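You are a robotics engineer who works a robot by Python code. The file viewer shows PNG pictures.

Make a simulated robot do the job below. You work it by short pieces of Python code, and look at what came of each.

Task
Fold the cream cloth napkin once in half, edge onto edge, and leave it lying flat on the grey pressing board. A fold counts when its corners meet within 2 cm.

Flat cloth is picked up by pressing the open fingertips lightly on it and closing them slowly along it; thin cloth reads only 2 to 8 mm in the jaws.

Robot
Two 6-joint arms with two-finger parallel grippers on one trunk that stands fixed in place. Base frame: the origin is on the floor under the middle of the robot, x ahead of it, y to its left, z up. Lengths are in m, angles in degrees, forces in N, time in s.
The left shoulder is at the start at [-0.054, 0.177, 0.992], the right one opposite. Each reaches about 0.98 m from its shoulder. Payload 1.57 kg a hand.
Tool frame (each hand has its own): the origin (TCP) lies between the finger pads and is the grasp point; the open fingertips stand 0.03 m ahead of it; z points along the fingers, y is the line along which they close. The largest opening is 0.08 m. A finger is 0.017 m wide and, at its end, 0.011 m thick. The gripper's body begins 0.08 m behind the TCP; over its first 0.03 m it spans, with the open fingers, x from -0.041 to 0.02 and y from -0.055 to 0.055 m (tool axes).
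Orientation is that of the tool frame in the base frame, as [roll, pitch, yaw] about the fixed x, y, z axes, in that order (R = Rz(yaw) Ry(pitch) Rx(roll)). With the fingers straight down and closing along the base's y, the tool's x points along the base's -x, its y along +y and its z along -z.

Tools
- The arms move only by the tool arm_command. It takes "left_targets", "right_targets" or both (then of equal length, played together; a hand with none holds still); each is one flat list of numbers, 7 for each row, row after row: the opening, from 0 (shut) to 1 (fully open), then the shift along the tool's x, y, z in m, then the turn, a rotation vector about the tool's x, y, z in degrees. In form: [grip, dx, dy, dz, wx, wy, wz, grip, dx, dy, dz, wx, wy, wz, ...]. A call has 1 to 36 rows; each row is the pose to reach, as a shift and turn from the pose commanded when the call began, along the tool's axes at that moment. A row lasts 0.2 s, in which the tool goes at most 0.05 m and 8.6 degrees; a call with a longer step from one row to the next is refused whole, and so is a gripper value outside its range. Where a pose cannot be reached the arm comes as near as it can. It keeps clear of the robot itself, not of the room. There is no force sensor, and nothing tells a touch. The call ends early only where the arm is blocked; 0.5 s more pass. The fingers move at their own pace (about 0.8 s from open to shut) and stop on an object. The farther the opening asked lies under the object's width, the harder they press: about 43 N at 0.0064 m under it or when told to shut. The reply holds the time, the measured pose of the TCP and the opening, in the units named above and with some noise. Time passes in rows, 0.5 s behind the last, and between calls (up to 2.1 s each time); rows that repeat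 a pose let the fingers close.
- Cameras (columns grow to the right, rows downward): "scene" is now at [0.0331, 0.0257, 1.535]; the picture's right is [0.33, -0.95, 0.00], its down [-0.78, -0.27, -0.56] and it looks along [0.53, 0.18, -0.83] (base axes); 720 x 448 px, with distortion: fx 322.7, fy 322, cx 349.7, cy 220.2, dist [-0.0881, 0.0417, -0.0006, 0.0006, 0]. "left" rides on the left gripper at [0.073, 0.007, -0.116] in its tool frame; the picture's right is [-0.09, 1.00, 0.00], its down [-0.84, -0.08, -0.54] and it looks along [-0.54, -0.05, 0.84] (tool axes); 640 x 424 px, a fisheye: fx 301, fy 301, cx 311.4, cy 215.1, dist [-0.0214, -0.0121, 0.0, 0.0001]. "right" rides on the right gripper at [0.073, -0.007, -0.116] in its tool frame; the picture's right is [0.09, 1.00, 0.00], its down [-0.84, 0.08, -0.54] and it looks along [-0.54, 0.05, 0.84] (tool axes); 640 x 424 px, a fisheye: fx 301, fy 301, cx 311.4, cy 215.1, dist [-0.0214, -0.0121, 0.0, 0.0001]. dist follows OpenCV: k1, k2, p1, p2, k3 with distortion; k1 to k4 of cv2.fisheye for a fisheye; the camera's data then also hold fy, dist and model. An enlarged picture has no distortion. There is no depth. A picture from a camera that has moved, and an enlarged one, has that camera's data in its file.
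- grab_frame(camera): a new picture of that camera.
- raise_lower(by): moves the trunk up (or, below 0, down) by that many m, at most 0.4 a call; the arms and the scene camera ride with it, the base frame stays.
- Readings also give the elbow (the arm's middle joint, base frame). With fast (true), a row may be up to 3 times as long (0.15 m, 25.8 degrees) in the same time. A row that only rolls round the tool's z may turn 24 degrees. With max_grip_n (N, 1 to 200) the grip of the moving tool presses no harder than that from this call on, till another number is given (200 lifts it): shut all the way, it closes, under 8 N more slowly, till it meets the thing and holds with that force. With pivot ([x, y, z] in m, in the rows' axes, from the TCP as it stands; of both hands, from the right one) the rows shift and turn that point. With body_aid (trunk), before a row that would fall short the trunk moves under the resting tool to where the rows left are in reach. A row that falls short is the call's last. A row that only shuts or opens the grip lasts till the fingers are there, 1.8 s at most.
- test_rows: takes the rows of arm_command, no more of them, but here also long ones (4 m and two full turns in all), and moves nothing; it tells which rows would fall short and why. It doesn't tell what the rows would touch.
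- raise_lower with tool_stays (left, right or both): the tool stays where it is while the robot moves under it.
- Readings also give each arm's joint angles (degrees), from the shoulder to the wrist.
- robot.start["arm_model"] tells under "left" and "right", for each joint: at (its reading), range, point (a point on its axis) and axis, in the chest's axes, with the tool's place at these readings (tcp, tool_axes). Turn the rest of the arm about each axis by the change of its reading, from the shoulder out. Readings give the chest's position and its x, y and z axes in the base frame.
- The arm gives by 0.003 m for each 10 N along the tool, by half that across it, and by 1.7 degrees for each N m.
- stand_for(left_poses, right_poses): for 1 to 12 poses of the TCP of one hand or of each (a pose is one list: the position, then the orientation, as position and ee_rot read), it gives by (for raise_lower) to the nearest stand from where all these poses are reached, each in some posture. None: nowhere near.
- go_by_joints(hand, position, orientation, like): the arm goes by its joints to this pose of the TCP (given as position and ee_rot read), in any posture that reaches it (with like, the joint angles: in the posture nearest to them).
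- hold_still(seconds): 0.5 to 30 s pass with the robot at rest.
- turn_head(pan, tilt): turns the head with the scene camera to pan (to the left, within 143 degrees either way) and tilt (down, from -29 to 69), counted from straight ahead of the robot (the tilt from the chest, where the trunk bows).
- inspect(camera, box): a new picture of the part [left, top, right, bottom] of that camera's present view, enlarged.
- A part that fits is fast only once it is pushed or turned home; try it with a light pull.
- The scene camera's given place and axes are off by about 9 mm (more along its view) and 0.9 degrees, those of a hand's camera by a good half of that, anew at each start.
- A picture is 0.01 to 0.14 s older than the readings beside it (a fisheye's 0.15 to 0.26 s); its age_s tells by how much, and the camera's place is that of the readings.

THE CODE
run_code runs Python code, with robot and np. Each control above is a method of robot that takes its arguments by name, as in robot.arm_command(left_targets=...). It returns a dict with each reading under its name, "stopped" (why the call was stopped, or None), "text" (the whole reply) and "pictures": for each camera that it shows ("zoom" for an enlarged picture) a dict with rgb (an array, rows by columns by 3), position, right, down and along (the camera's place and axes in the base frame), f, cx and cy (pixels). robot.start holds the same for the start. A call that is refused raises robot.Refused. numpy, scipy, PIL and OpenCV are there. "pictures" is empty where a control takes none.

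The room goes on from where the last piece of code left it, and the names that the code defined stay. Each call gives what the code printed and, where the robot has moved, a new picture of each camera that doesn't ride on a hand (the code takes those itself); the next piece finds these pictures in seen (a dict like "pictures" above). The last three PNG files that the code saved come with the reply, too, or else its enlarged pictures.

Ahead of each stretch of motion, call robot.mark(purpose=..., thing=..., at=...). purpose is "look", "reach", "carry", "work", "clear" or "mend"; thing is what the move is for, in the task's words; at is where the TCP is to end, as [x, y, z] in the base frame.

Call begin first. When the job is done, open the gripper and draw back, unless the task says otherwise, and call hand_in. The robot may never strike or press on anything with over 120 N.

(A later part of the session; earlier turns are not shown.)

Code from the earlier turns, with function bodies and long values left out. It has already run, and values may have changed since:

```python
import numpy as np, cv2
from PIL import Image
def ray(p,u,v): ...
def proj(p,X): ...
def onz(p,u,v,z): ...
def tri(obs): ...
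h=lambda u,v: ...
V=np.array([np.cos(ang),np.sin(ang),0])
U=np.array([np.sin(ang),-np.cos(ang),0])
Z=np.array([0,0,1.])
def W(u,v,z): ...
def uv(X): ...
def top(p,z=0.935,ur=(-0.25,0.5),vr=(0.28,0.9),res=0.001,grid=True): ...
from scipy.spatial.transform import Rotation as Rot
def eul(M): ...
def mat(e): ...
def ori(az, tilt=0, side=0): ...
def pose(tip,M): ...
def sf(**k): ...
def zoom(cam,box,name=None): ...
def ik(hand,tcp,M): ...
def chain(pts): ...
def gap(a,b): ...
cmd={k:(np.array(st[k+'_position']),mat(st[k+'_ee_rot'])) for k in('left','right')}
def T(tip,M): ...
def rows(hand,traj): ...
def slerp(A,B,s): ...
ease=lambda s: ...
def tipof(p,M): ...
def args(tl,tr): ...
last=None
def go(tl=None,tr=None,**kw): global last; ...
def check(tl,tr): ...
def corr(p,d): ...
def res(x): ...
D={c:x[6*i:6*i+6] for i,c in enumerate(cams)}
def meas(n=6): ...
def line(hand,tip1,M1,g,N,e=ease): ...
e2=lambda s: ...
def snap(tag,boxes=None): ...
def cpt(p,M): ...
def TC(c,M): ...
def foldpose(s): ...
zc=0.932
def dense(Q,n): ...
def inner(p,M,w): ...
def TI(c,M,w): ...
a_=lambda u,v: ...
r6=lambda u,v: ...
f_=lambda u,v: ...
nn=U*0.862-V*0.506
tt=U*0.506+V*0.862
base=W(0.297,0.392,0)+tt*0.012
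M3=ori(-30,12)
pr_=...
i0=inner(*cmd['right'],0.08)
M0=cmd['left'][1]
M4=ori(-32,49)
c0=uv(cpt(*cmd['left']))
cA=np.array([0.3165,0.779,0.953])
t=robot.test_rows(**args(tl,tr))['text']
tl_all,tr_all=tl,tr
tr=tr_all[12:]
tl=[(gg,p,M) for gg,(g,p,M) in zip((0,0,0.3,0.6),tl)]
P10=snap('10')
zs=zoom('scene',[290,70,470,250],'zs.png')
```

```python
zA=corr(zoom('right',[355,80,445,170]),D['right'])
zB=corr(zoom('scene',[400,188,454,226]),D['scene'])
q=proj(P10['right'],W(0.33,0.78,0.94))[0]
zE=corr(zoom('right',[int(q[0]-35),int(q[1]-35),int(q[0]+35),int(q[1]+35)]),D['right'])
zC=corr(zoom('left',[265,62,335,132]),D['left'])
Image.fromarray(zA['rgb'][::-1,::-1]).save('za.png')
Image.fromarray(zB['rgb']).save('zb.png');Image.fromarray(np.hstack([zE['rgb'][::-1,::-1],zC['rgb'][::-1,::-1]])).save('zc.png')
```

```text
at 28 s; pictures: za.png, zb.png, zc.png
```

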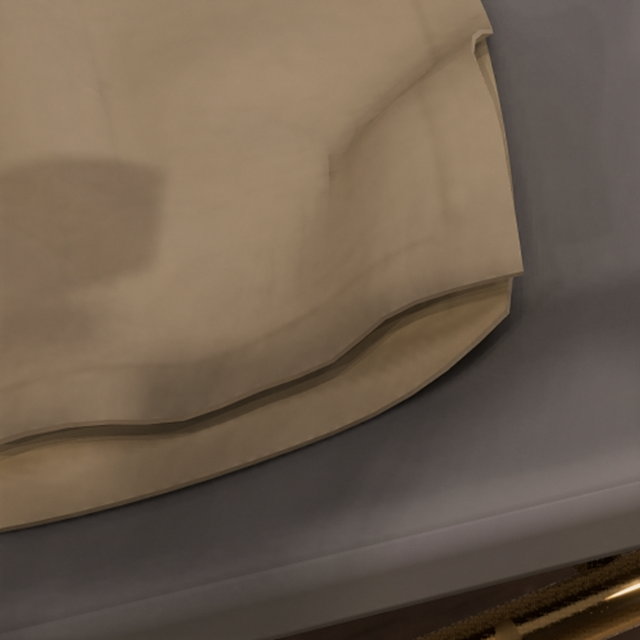

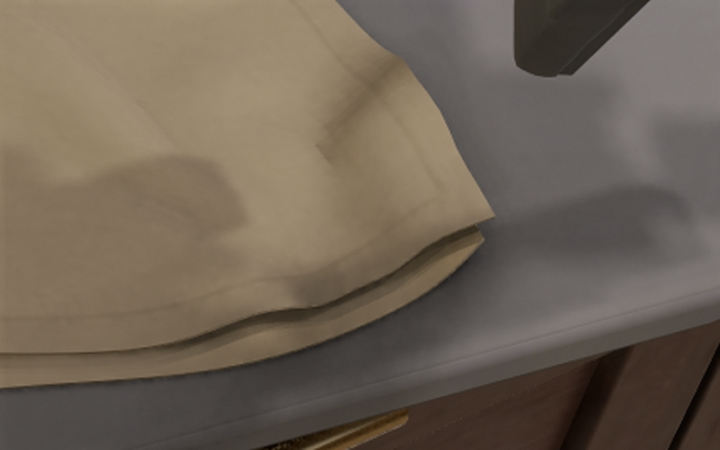

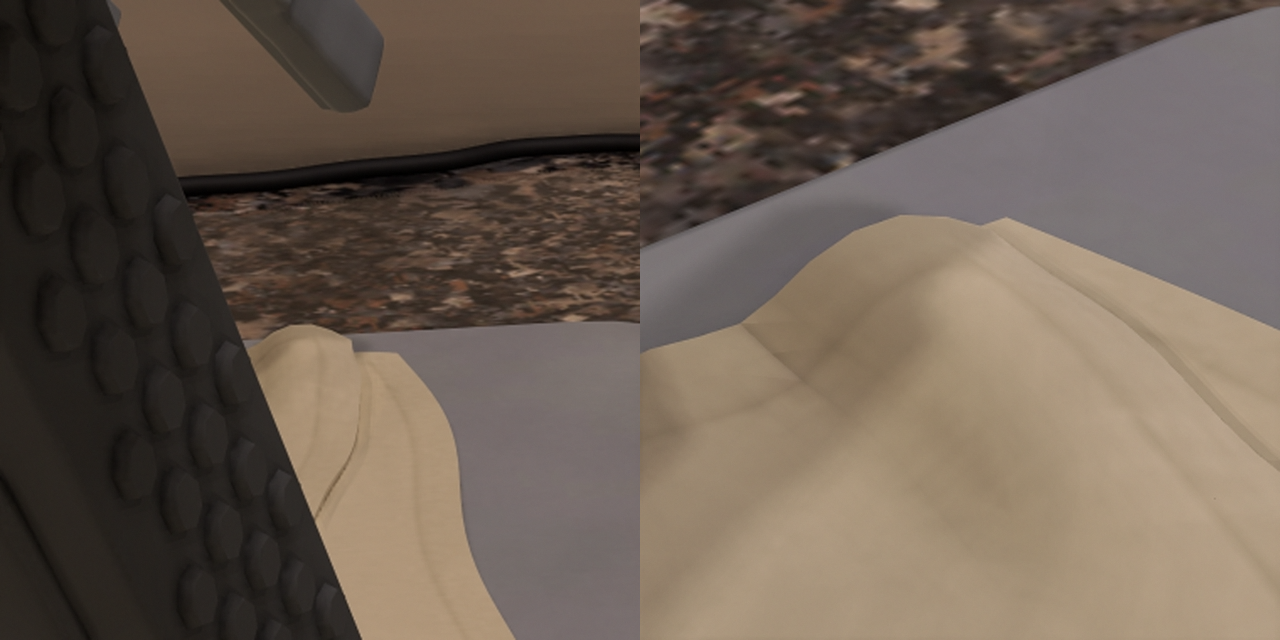

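```python
XF=onz(zC,*f_(366,218),0.931);dd=np.array(f_(398,353))-proj(zE,XF)[0];print('FR',uv(XF),dd)
zE2=dict(zE);zE2['cx']+=dd[0];zE2['cy']+=dd[1]
for k,(pa,pb) in {'corner':((341,225),(351,340)),'top':((265,215),(298,325))}.items():
    X,e=tri([(zC,*f_(*pa)),(zE2,*f_(*pb))]);print(k,uv(X),e,'gap',np.linalg.norm(X-XF))
Xn=onz(zA,*f_(509,312),0.9315);dd=np.array([484,238])-proj(zB,Xn)[0];print('NR',uv(Xn),dd)
zB2=dict(zB);zB2['cx']+=dd[0];zB2['cy']+=dd[1]
X,e=tri([(zA,*f_(523,272)),(zB2,495,216)]);print('top near corner',uv(X),e,'gap',np.linalg.norm(X-Xn))
Image.fromarray(np.hstack([top(corr(zs,D['scene']),zc+0.002,(0.05,0.45),(0.33,0.85),0.0007),top(P10['right'],zc+0.002,(0.05,0.45),(0.33,0.85),0.0007),top(P10['left'],zc+0.002,(0.05,0.45),(0.33,0.85),0.0007)])).save('t0.png')
q=proj(P10['right'],W(0.14,0.80,0.94))[0]
zG=corr(zoom('right',[int(q[0]-35),int(q[1]-35),int(q[0]+35),int(q[1]+35)]),D['right'])
q=proj(P10['left'],W(0.14,0.80,0.94))[0]
zH=corr(zoom('left',[int(q[0]-60),max(0,int(q[1]-60)),int(q[0]+40),int(q[1]+40)]),D['left'])
Image.fromarray(np.hstack([zG['rgb'][::-1,::-1],zH['rgb'][::-1,::-1]])).save('zc.png')
```

```text
FR [0.3439 0.7959 0.931 ] [6.79279587 0.18189422]
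corner [0.3339 0.7863 0.9379] [0.0002, 0.0002] gap 0.015449622422431766
top [0.3233 0.7828 0.9436] [0.0008, 0.0008] gap 0.02744681171517177
NR [0.3326 0.394  0.9315] [ 0.6201181  10.37940604]
top near corner [0.3348 0.3957 0.9359] [0.0001, 0.0001] gap 0.005183059207669003
at 28 s; pictures: t0.png, zc.png
```

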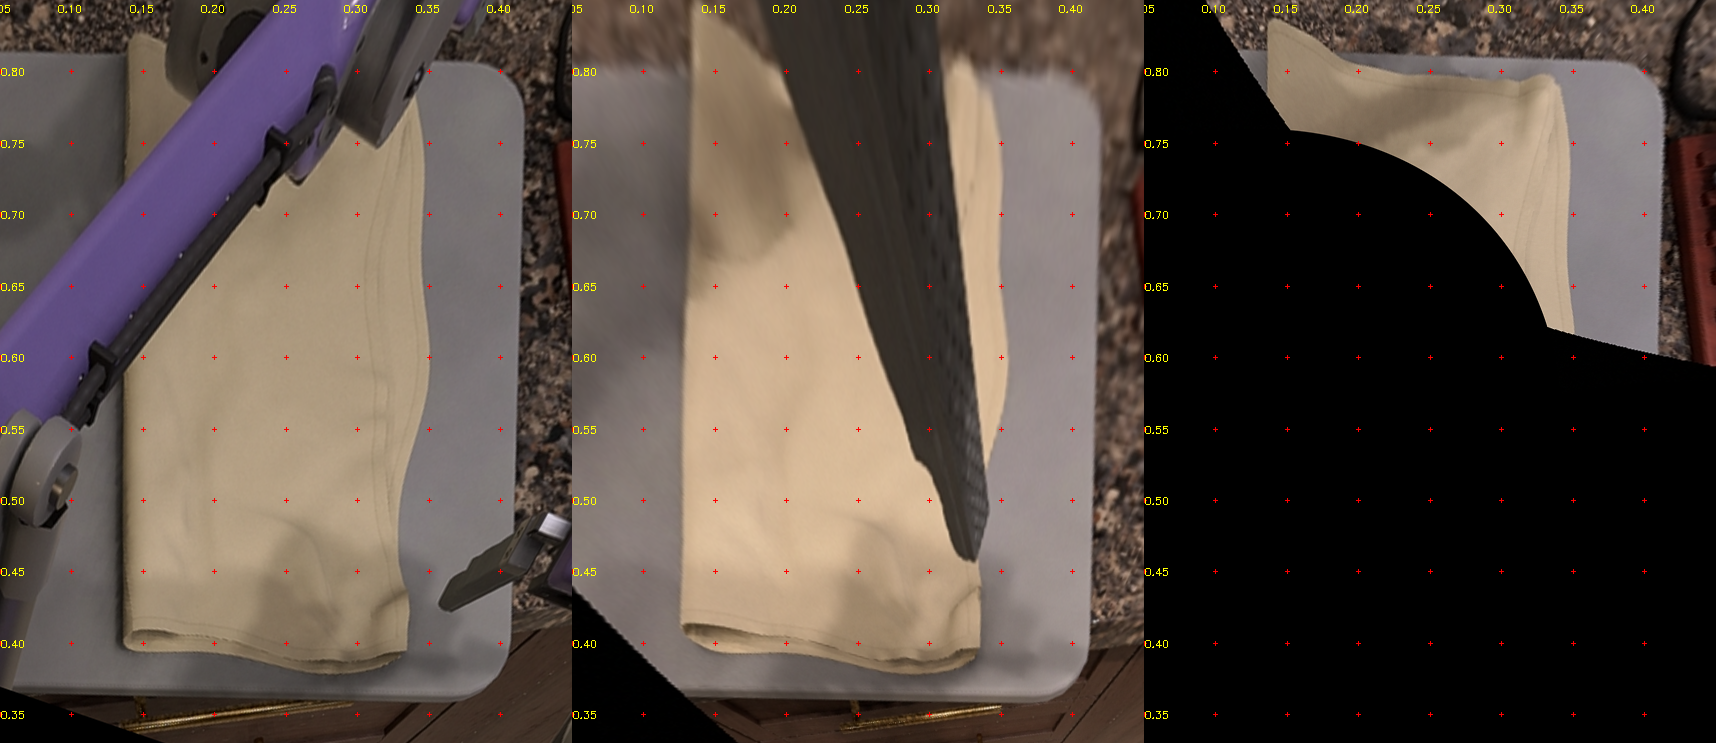

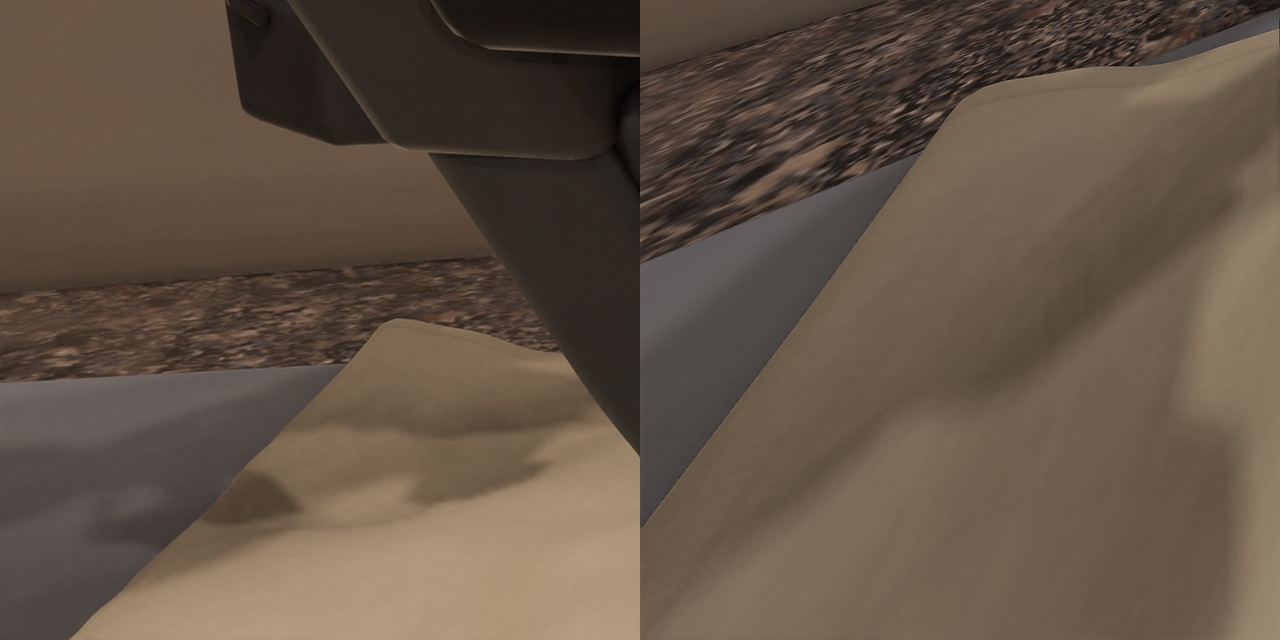

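```python
c0=uv(cpt(*cmd['left']));cA=np.array([0.321,0.774,0.9305]);cB=np.array([0.331,0.781,0.9305])
tl=[]
for k in range(6):
    s=ease((k+1)/6);tl.append((0.6*max(0,1-(k+1)/4),*TC(W(*(c0+(cA-c0)*s)),M4)))
for k in range(4): tl.append((0.0,*TC(W(*(cA+(cB-cA)*(k+1)/4)),M4)))
t=robot.test_rows(**args(tl,None))['text'];print(t)
if t.startswith('every row'):
    robot.mark(purpose='mend',thing='cream cloth napkin, far top corner onto its mate',at=[float(x) for x in tl[-1][1]])
    go(tl,None)
    print(uv(cpt(np.array(last['left_position']),mat(last['left_ee_rot']))))
    q=proj(P10['right'],W(0.33,0.78,0.94))[0];boxE=[int(q[0]-35),int(q[1]-35),int(q[0]+35),int(q[1]+35)]
    zE=corr(zoom('right',boxE),D['right']);zC=corr(zoom('left',[250,120,360,210]),D['left'])
    Image.fromarray(np.hstack([zE['rgb'][::-1,::-1],zC['rgb'][::-1,::-1]])).save('zc.png')
    zA=corr(zoom('right',[355,80,445,170]),D['right']);Image.fromarray(zA['rgb'][::-1,::-1]).save('za.png')
```

```text
every row is in reach
left tip [0.3328 0.7841 0.9389] err(mm) [-0.7 -1.2  2.7] rot err [-0.17 -0.2   0.2 ] w 0.0
right tip [0.3717 0.3753 1.    ] err(mm) [-0.4 -1.1  1.9] rot err [0.14 0.1  0.09] w 0.0799
stopped None t 30.7 chest [-0.0837, 0.0008, 0.9962]
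[0.3302 0.78   0.9332]
at 31 s; pictures: scene, zc.png, za.png
```

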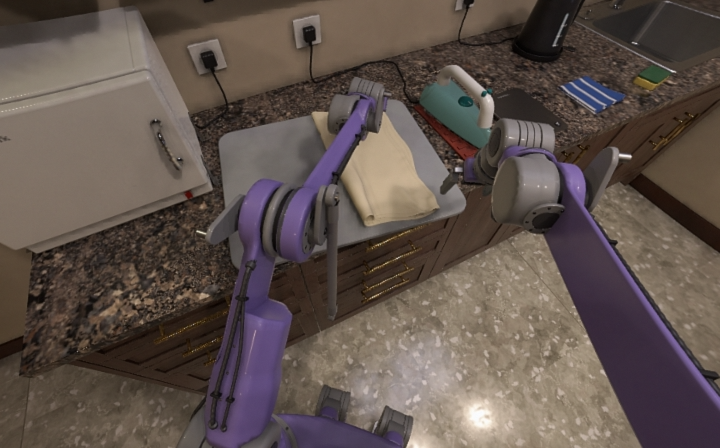

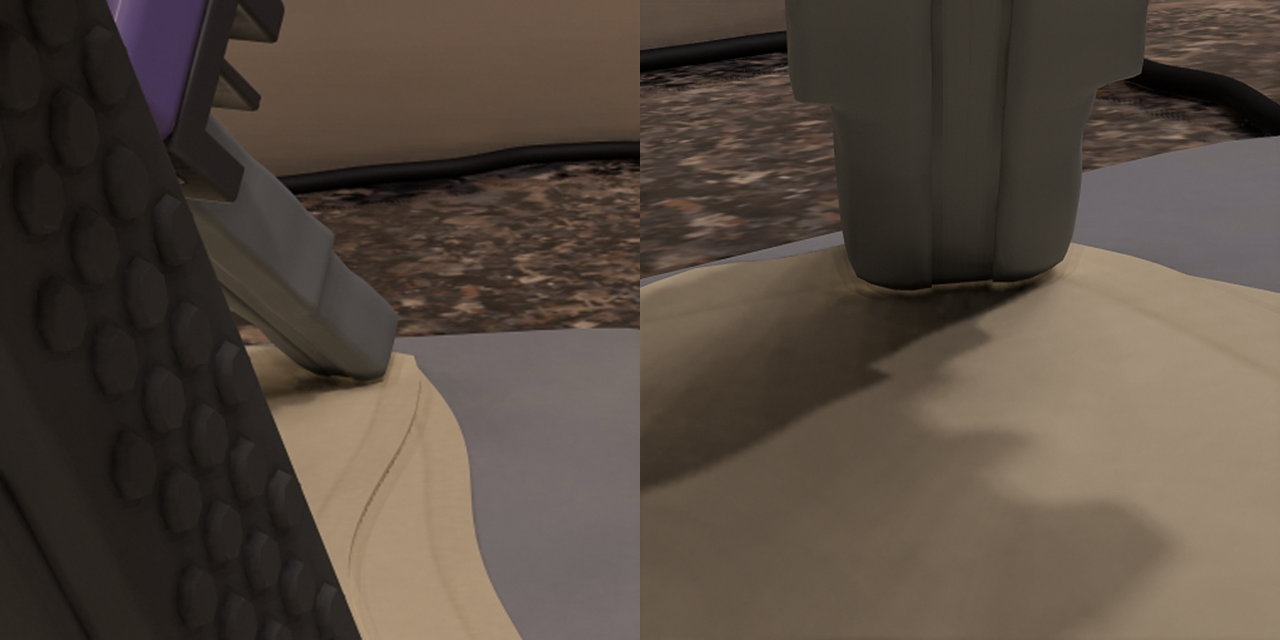

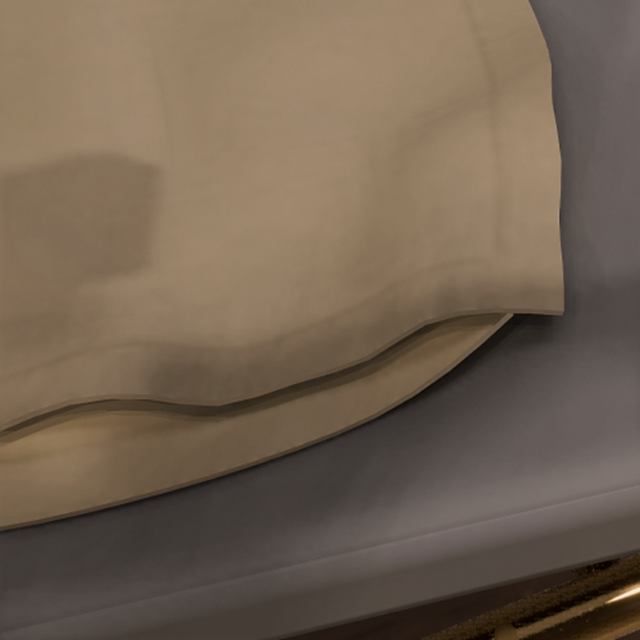

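```python
zs=zoom('scene',[290,70,470,250],'zs.png')
pr=corr(robot.grab_frame(camera='right')['pictures']['right'],D['right'])
zI=corr(zoom('right',[360,60,620,300]),D['right']);Image.fromarray(zI['rgb'][::-1,::-1]).save('za.png')
Image.fromarray(np.hstack([top(corr(zs,D['scene']),zc+0.002,(0.05,0.45),(0.33,0.85),0.0007),top(pr,zc+0.002,(0.05,0.45),(0.33,0.85),0.0007)])).save('t0.png')
```

```text
at 31 s; pictures: zs.png, za.png, t0.png
```

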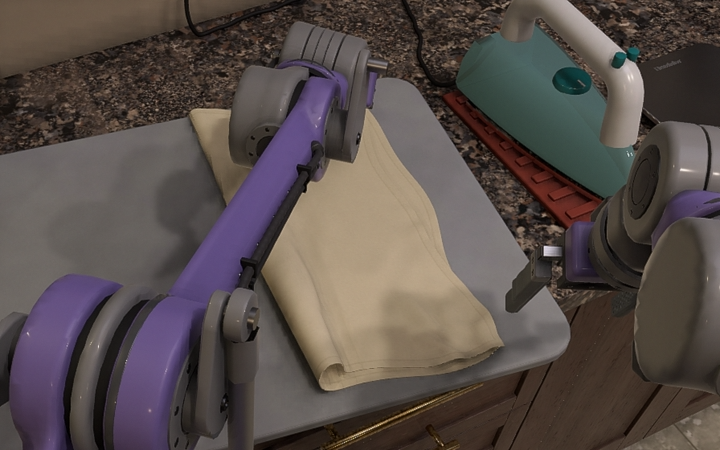

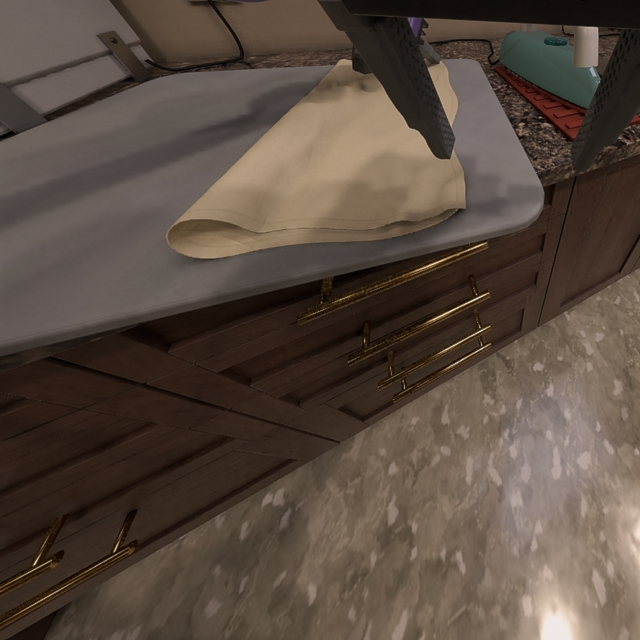

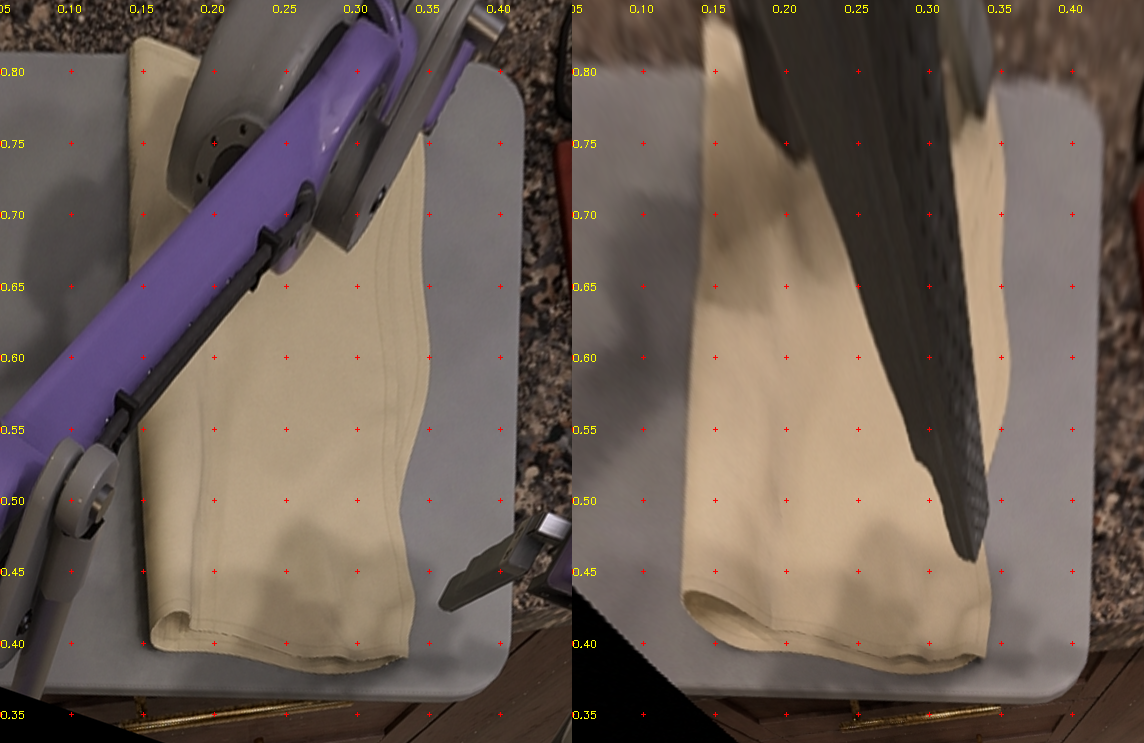

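```python
tl=[(g,*TC(W(*c),M4)) for g,c in zip((0,0,0.3,0.6),[(0.331,0.781,0.941),(0.327,0.777,0.965),(0.320,0.767,0.985),(0.315,0.760,0.995)])]
robot.mark(purpose='clear',thing='cream cloth napkin',at=[float(x) for x in tl[-1][1]])
go(tl,None)
zE=corr(zoom('right',boxE),D['right']);zC=corr(zoom('left',[265,62,335,132]),D['left'])
Image.fromarray(np.hstack([zE['rgb'][::-1,::-1],zC['rgb'][::-1,::-1]])).save('zc.png')
zA=corr(zoom('right',[355,80,445,170]),D['right']);zI=corr(zoom('right',[360,60,620,300]),D['right'])
Image.fromarray(np.hstack([zA['rgb'][::-1,::-1],zI['rgb'][::-1,::-1]])).save('za.png')
zs=zoom('scene',[290,70,470,250],'zs.png')
```

```text
left tip [0.3149 0.7645 1.0034] err(mm) [-2.6  0.3  2.7] rot err [-0.17 -0.1   0.2 ] w 0.0475
right tip [0.3717 0.3753 0.9999] err(mm) [-0.4 -1.1  1.8] rot err [0.14 0.1  0.09] w 0.0799
stopped None t 31.9 chest [-0.084, 0.0008, 0.9961]
at 32 s; pictures: scene, zc.png, za.png, zs.png
```

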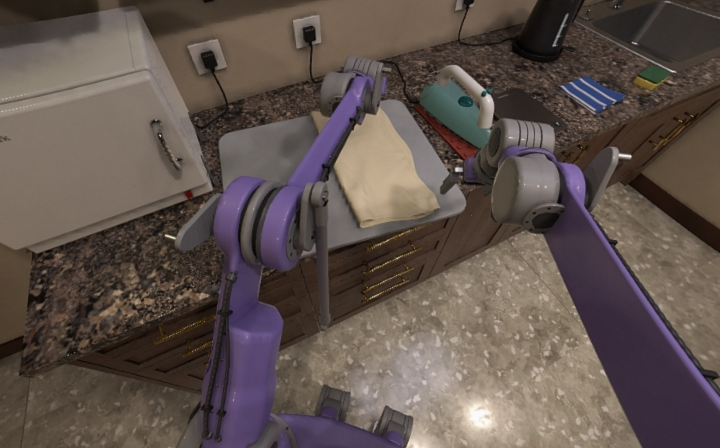

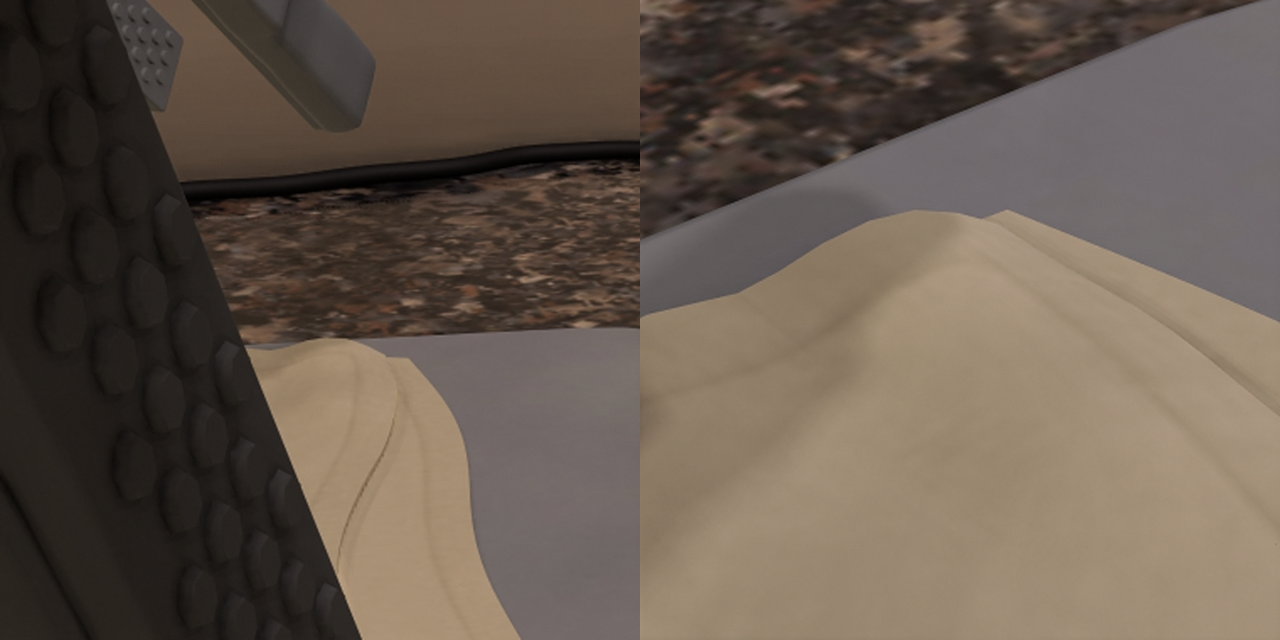

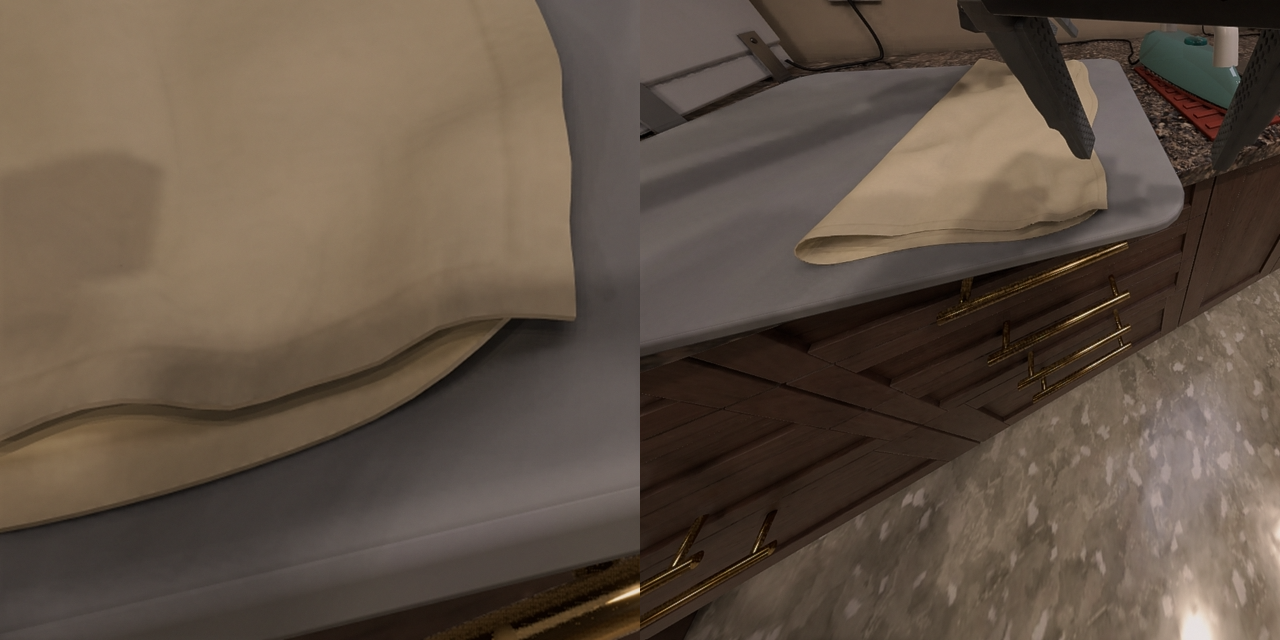

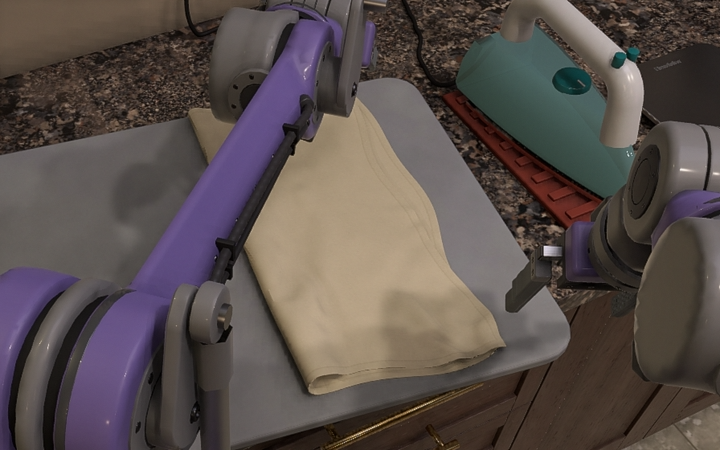

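```python
N=12;tl=[];tr=[]
a0=tipof(*cmd['left']);b0=tipof(*cmd['right']);a1=W(0.01,0.50,1.12);b1=W(0.42,0.29,1.10)
for i in range(1,N+1):
    s=ease(i/N);a=a0+(a1-a0)*s;a[2]=a0[2]+(a1[2]-a0[2])*(1-(1-i/N)**2)
    tl.append((min(1,0.6+0.1*i),*T(a,slerp(M4,ori(-22,20),s))))
    tr.append((1.0,*T(b0+(b1-b0)*s,cmd['right'][1])))
check(tl,tr)
print(max(np.linalg.norm(tl[i+1][1]-tl[i][1]) for i in range(N-1)))
t=robot.test_rows(**args(tl,tr))['text'];print(t)
if t.startswith('every row'):
    robot.mark(purpose='clear',thing='cream cloth napkin',at=[float(x) for x in tl[-1][1]])
    go(tl,tr)
    zs=corr(zoom('scene',[290,85,470,240],'zs.png'),D['scene'])
    zF=corr(zoom('scene',[355,90,409,124]),D['scene']);zB=corr(zoom('scene',[400,188,454,226]),D['scene'])
    Image.fromarray(np.hstack([zF['rgb'],zB['rgb']])).save('zb.png')
    pl=corr(robot.grab_frame(camera='left')['pictures']['left'],D['left']);pr=corr(robot.grab_frame(camera='right')['pictures']['right'],D['right'])
    Image.fromarray(np.hstack([top(p,zc+0.002,(0.05,0.45),(0.33,0.85),0.0007) for p in (zs,pl,pr)])).save('t0.png')
```

```text
[(0.281, 50, 91), (0.29, 52, 91), (0.303, 57, 91), (0.32, 63, 90), (0.34, 69, 90), (0.353, 74, 89), (0.353, 79, 88), (0.351, 83, 87), (0.345, 85, 86), (0.34, 87, 85), (0.336, 88, 84), (0.335, 88, 84)]
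0.052250745513446946
every row is in reach
Traceback (most recent call last):
  File "code40", line 13, in <module>
    go(tl,tr)
    ~~^^^^^^^
  File "code7", line 19, in go
    r=robot.arm_command(**args(tl,tr),**kw); last=r
Refused: row 6 steps farther than a row can; nothing moved
at 32 s; pictures: scene
```

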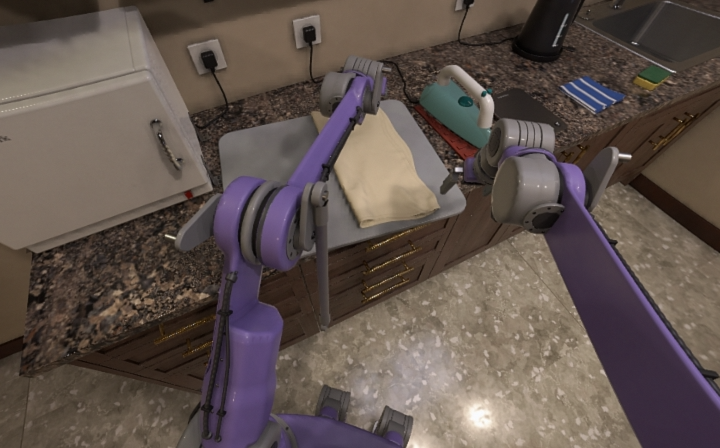

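```python
N=14;tl=[];tr=[]
for i in range(1,N+1):
    s=ease(i/N);a=a0+(a1-a0)*s;a[2]=a0[2]+(a1[2]-a0[2])*(1-(1-i/N)**2)
    tl.append((min(1,0.6+0.1*i),*T(a,slerp(M4,ori(-22,20),s))))
    tr.append((1.0,*T(b0+(b1-b0)*s,cmd['right'][1])))
robot.mark(purpose='clear',thing='cream cloth napkin',at=[float(x) for x in tl[-1][1]])
go(tl,tr)
zs=corr(zoom('scene',[290,85,470,240],'zs.png'),D['scene'])
zF=corr(zoom('scene',[355,90,409,124]),D['scene']);zB=corr(zoom('scene',[400,188,454,226]),D['scene'])
Image.fromarray(np.hstack([zF['rgb'],zB['rgb']])).save('zb.png')
pl=corr(robot.grab_frame(camera='left')['pictures']['left'],D['left']);pr=corr(robot.grab_frame(camera='right')['pictures']['right'],D['right'])
Image.fromarray(np.hstack([top(p,zc+0.002,(0.05,0.45),(0.33,0.85),0.0007) for p in (zs,pl,pr)])).save('t0.png')
```

```text
left tip [0.0093 0.4987 1.1206] err(mm) [-0.9 -1.4  0.5] rot err [ 0.37 -0.4  -0.09] w 0.0797
right tip [0.4194 0.2893 1.102 ] err(mm) [-0.6 -0.6  2. ] rot err [0.04 0.1  0.09] w 0.0799
stopped None t 35.0 chest [-0.0838, 0.0008, 0.9961]
at 35 s; pictures: scene, zs.png, zb.png, t0.png
```

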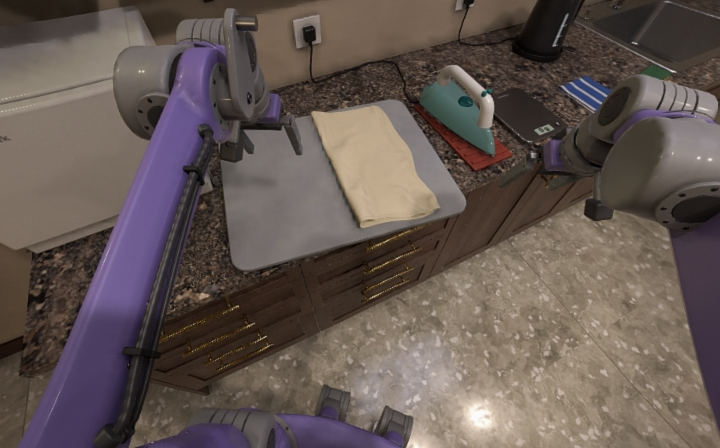

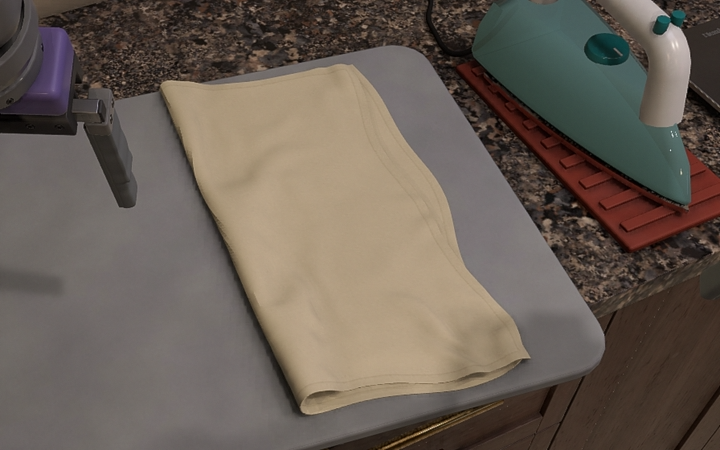

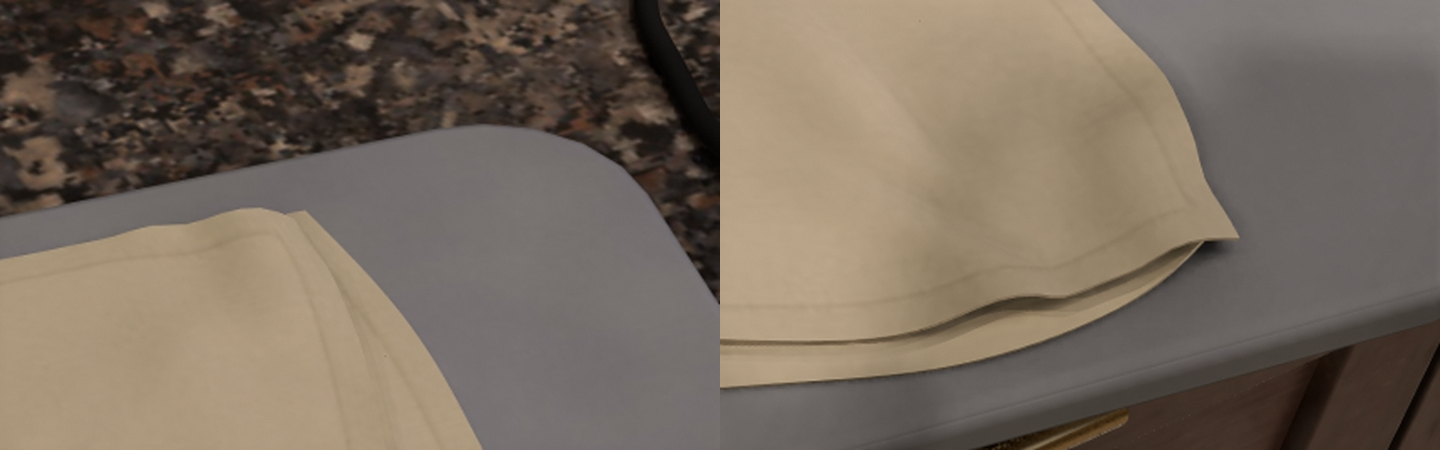

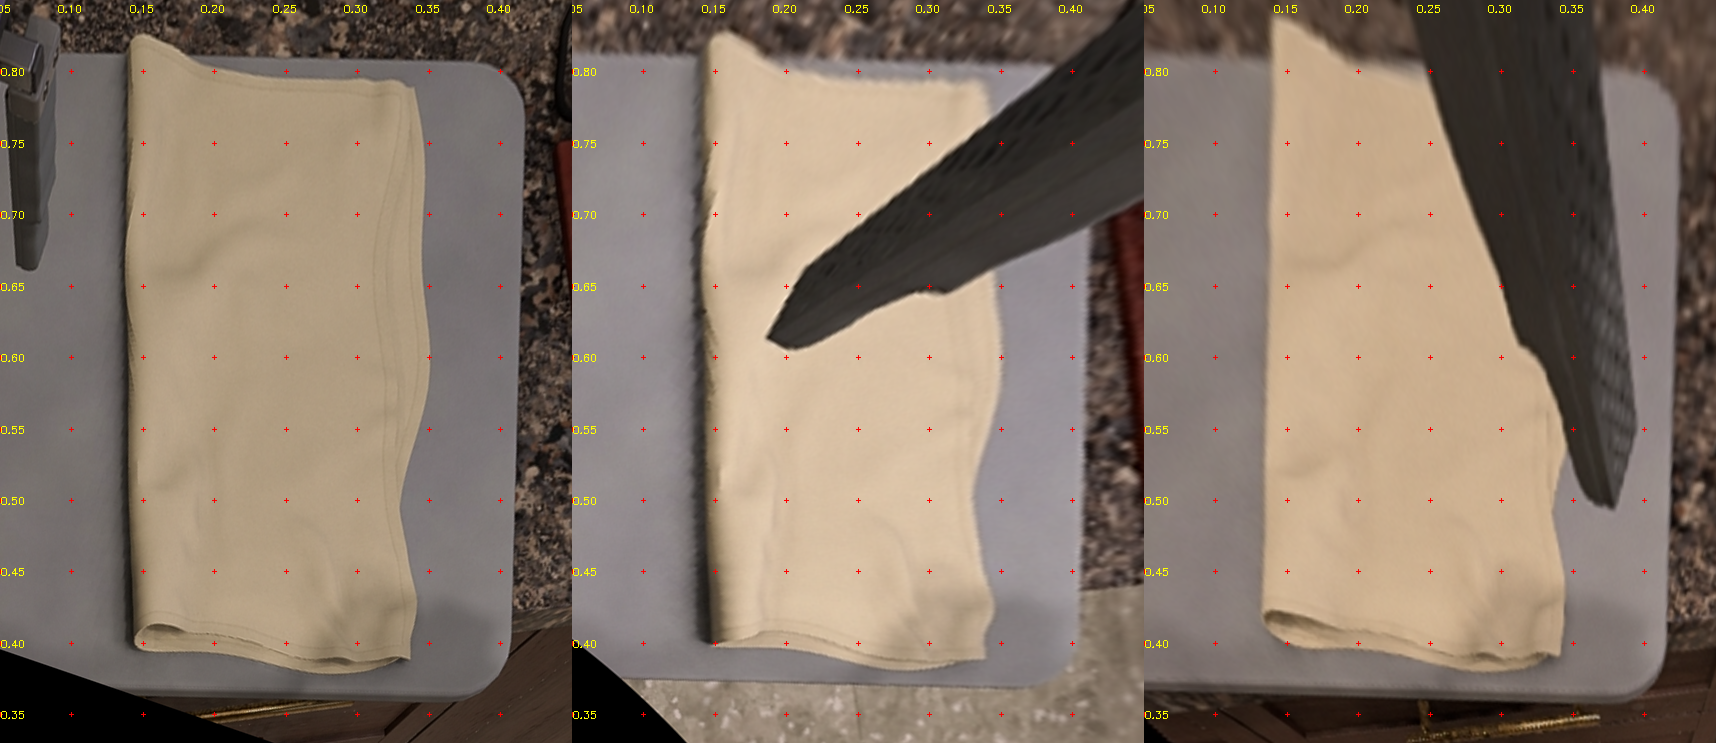

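```python
a=onz(zF,305,211,0.931);b=onz(zF,285,214,0.935);print('far',uv(a),uv(b),np.linalg.norm(a-b))
a=onz(zB,484,238,0.9315);b=onz(zB,519,238,0.933);print('near',uv(a),uv(b),np.linalg.norm(a-b))
def zat(cam,p,X,r):
    q=proj(p,X)[0];return corr(zoom(cam,[max(0,int(q[0]-r)),max(0,int(q[1]-r)),int(q[0]+r),int(q[1]+r)]),D[cam])
z1=zat('left',pl,W(0.16,0.40,0.94),50);z2=zat('right',pr,W(0.16,0.40,0.94),50)
z3=zat('left',pl,W(0.16,0.80,0.94),50);z4=zat('right',pr,W(0.16,0.80,0.94),40)
def mk(z,pts):
    im=z['rgb'].copy()
    for X in pts:
        for hh in (0,0.01,0.02,0.03):
            q=proj(z,X+Z*hh)[0];cv2.circle(im,(int(q[0]),int(q[1])),3,(255,0,0),-1)
    return im[::-1,::-1]
Image.fromarray(np.hstack([mk(z1,[W(0.155,0.399,0.93)]),mk(z2,[W(0.155,0.399,0.93)])])).save('za.png')
Image.fromarray(np.hstack([mk(z3,[W(0.145,0.806,0.93)]),mk(z4,[W(0.145,0.806,0.93)])])).save('zb.png')
```

```text
far [0.3412 0.7916 0.931 ] [0.3341 0.7871 0.935 ] 0.00927409007991045
near [0.3316 0.3916 0.9315] [0.3373 0.3886 0.933 ] 0.006624502358284553
at 35 s; pictures: za.png, zb.png
```

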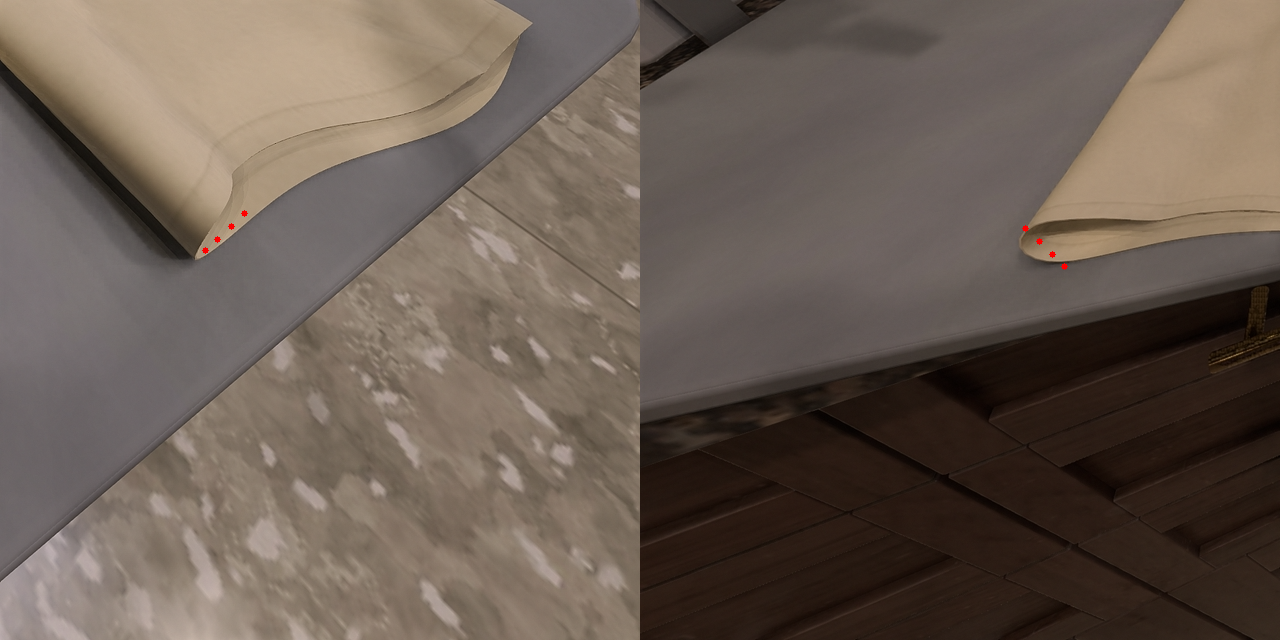

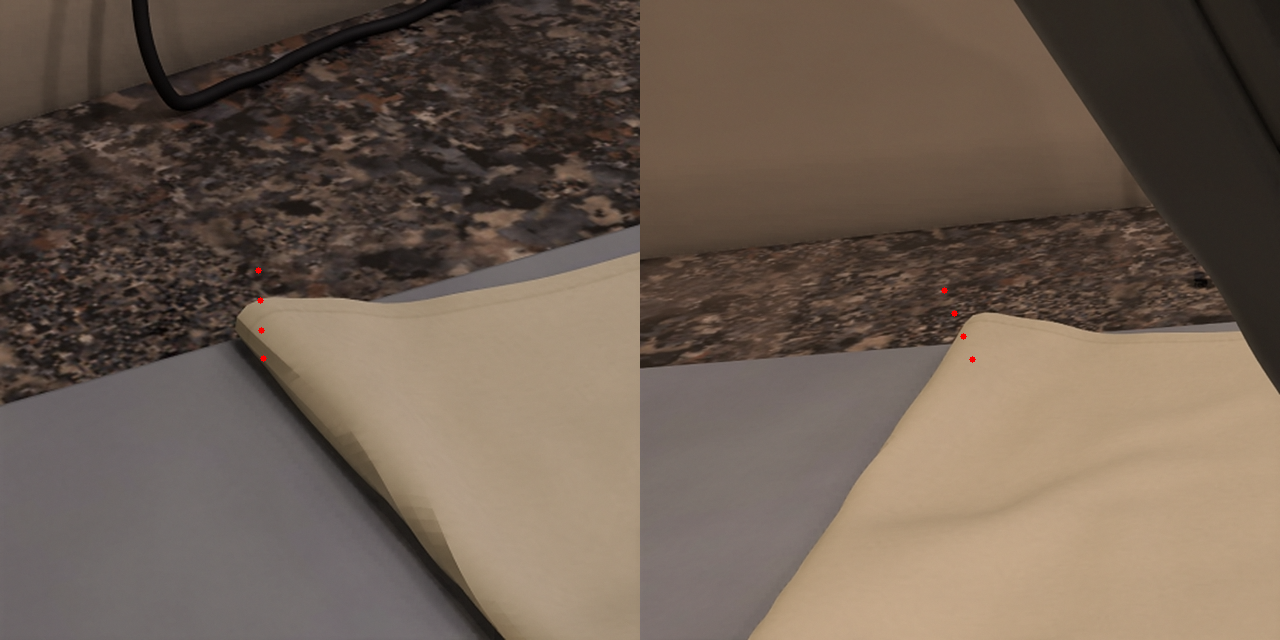

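```python
Lh=np.array([(300,165),(262,198),(230,230),(208,254),(198,259),(196,255),(204,243),(218,224),(229,204),(233,188),(234,175),(245,162),(275,146),(320,131),(360,124)],float)
Rh=np.array([(500,245),(460,255),(425,262),(400,261),(386,254),(380,244),(384,233),(396,224),(420,219),(450,218),(480,220),(505,221),(540,216)],float)
Sh=np.array([(380,399),(345,406),(322,413),(307,415),(301,410),(302,402),(308,395),(318,391),(335,391),(350,389),(370,385),(400,382)],float)
def curve(zA_,A_,zB_,B_):
    A2=dense(A_,40);B2=dense(B_,300)
    dA=np.array([ray(zA_,*q)[1] for q in A2]);dB=np.array([ray(zB_,*q)[1] for q in B2])
    n=np.cross(dA[:,None],dB[None]);n/=np.linalg.norm(n,axis=2,keepdims=True);E=np.abs(n@(zB_['position']-zA_['position']))
    cost=np.zeros_like(E);bk=np.zeros(E.shape,int);cost[0]=E[0]**2
    for i in range(1,len(A2)):
        for j in range(len(B2)):
            lo=max(0,j-25);c=cost[i-1,lo:j+1]+1e-8*(j-np.arange(lo,j+1)-7)**2;k=c.argmin();cost[i,j]=E[i,j]**2+c[k];bk[i,j]=lo+k
    j=cost[-1].argmin();js=[j]
    for i in range(len(A2)-1,0,-1): j=bk[i,j];js.append(j)
    js=js[::-1]
    for i in range(0,40,2):
        X,e=tri([(zA_,*A2[i]),(zB_,*B2[js[i]])]);print(uv(X),e)
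curve(z2,639-Rh,z1,639-Lh)
X,e=tri([(z3,*f_(265,297)),(z4,*f_(345,313))]);print('far loop top',uv(X),e)
```

```text
[0.1847 0.3996 0.932 ] [0.0001, 0.0001]
[0.1787 0.3995 0.9317] [0.0, 0.0]
[0.1732 0.3991 0.9319] [0.0, 0.0]
[0.1676 0.3988 0.932 ] [0.0, 0.0]
[0.1625 0.3983 0.9326] [0.0, 0.0]
[0.1575 0.3979 0.9338] [0.0, 0.0]
[0.153  0.3976 0.936 ] [0.0, 0.0]
[0.1473 0.3998 0.9377] [0.0002, 0.0002]
[0.1469 0.3998 0.9458] [0.0, 0.0]
[0.1503 0.401  0.9536] [0.0, 0.0]
[0.1551 0.4024 0.9566] [0.0001, 0.0001]
[0.1594 0.4038 0.956 ] [0.0001, 0.0001]
[0.1634 0.405  0.9538] [0.0, 0.0]
[0.1673 0.4062 0.951 ] [0.0, 0.0]
[0.1711 0.4072 0.9476] [0.0001, 0.0001]
[0.1751 0.4079 0.944 ] [0.0001, 0.0001]
[0.1795 0.4085 0.9406] [0.0001, 0.0001]
[0.1841 0.4089 0.9375] [0.0, 0.0]
[0.1895 0.4091 0.9356] [0.0001, 0.0001]
[0.1957 0.4087 0.9353] [0.0, 0.0]
far loop top [0.1518 0.8165 0.9439] [0.0007, 0.0007]
at 35 s; pictures: none, as the robot has not moved
```

```python
M0=cmd['left'][1];M5=ori(-90,10);c0=uv(cpt(*cmd['left']));cA=np.array([0.153,0.465,0.968])
N=13;tl=[]
for i in range(1,N+1):
    s=ease(i/(N+1))/ease(N/(N+1));c=c0+(cA-c0)*s;c[:2]=c0[:2]+(cA-c0)[:2]*ease(i/(N-1))
    tl.append((1.0,*TC(W(*c),slerp(M0,M5,0.5*ease(i/N)+0.5*i/N))))
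for c in [(0.151,0.465,0.957),(0.148,0.465,0.948),(0.145,0.465,0.940),(0.143,0.465,0.9338)]: tl.append((1.0,*TC(W(*c),M5)))
def steps(hand,t):
    Q=[cmd[hand]]+[(p,M) for g,p,M in t]
    return max(np.linalg.norm(Q[i+1][0]-Q[i][0]) for i in range(len(t))),max(np.degrees(Rot.from_matrix(Q[i][1].T@Q[i+1][1]).magnitude()) for i in range(len(t)))
print(steps('left',tl));check(tl,[(1,*cmd['right'])]*len(tl))
t=robot.test_rows(**args(tl,None))['text'];print(t)
if t.startswith('every row'):
    robot.mark(purpose='work',thing='cream cloth napkin, press the fold flat',at=[float(x) for x in tl[-1][1]])
    go(tl,None)
    z2=zat('right',pr,W(0.16,0.40,0.94),50)
    pl=corr(robot.grab_frame(camera='left')['pictures']['left'],D['left'])
    Image.fromarray(pl['rgb'][::-1,::-1]).save('zc.png')
    Image.fromarray(mk(z2,[W(0.145,0.399,0.93)])).save('za.png')
    zF=corr(zoom('scene',[355,90,409,124]),D['scene']);zB=corr(zoom('scene',[400,188,454,226]),D['scene'])
    Image.fromarray(np.hstack([zF['rgb'],zB['rgb']])).save('zb.png')
```

```text
(np.float64(0.02574759581414903), np.float64(6.777194138750786))
[(0.335, 88, 84), (0.336, 89, 84), (0.339, 89, 84), (0.341, 90, 84), (0.344, 91, 84), (0.347, 91, 84), (0.35, 92, 84), (0.352, 92, 84), (0.349, 92, 84), (0.34, 92, 84), (0.335, 92, 84), (0.334, 91, 84), (0.335, 91, 84), (0.338, 93, 84), (0.342, 94, 84), (0.346, 96, 84), (0.348, 97, 84)]
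every row is in reach
left tip [0.1486 0.4661 0.9351] err(mm) [-2.  1. -0.] rot err [-0.15 -0.3  -0.3 ] w 0.0797
right tip [0.4195 0.2894 1.1019] err(mm) [-0.6 -0.6  1.9] rot err [0.14 0.1  0.09] w 0.0799
stopped None t 38.8 chest [-0.0838, 0.0008, 0.9962]
at 39 s; pictures: scene, zc.png, za.png, zb.png
```

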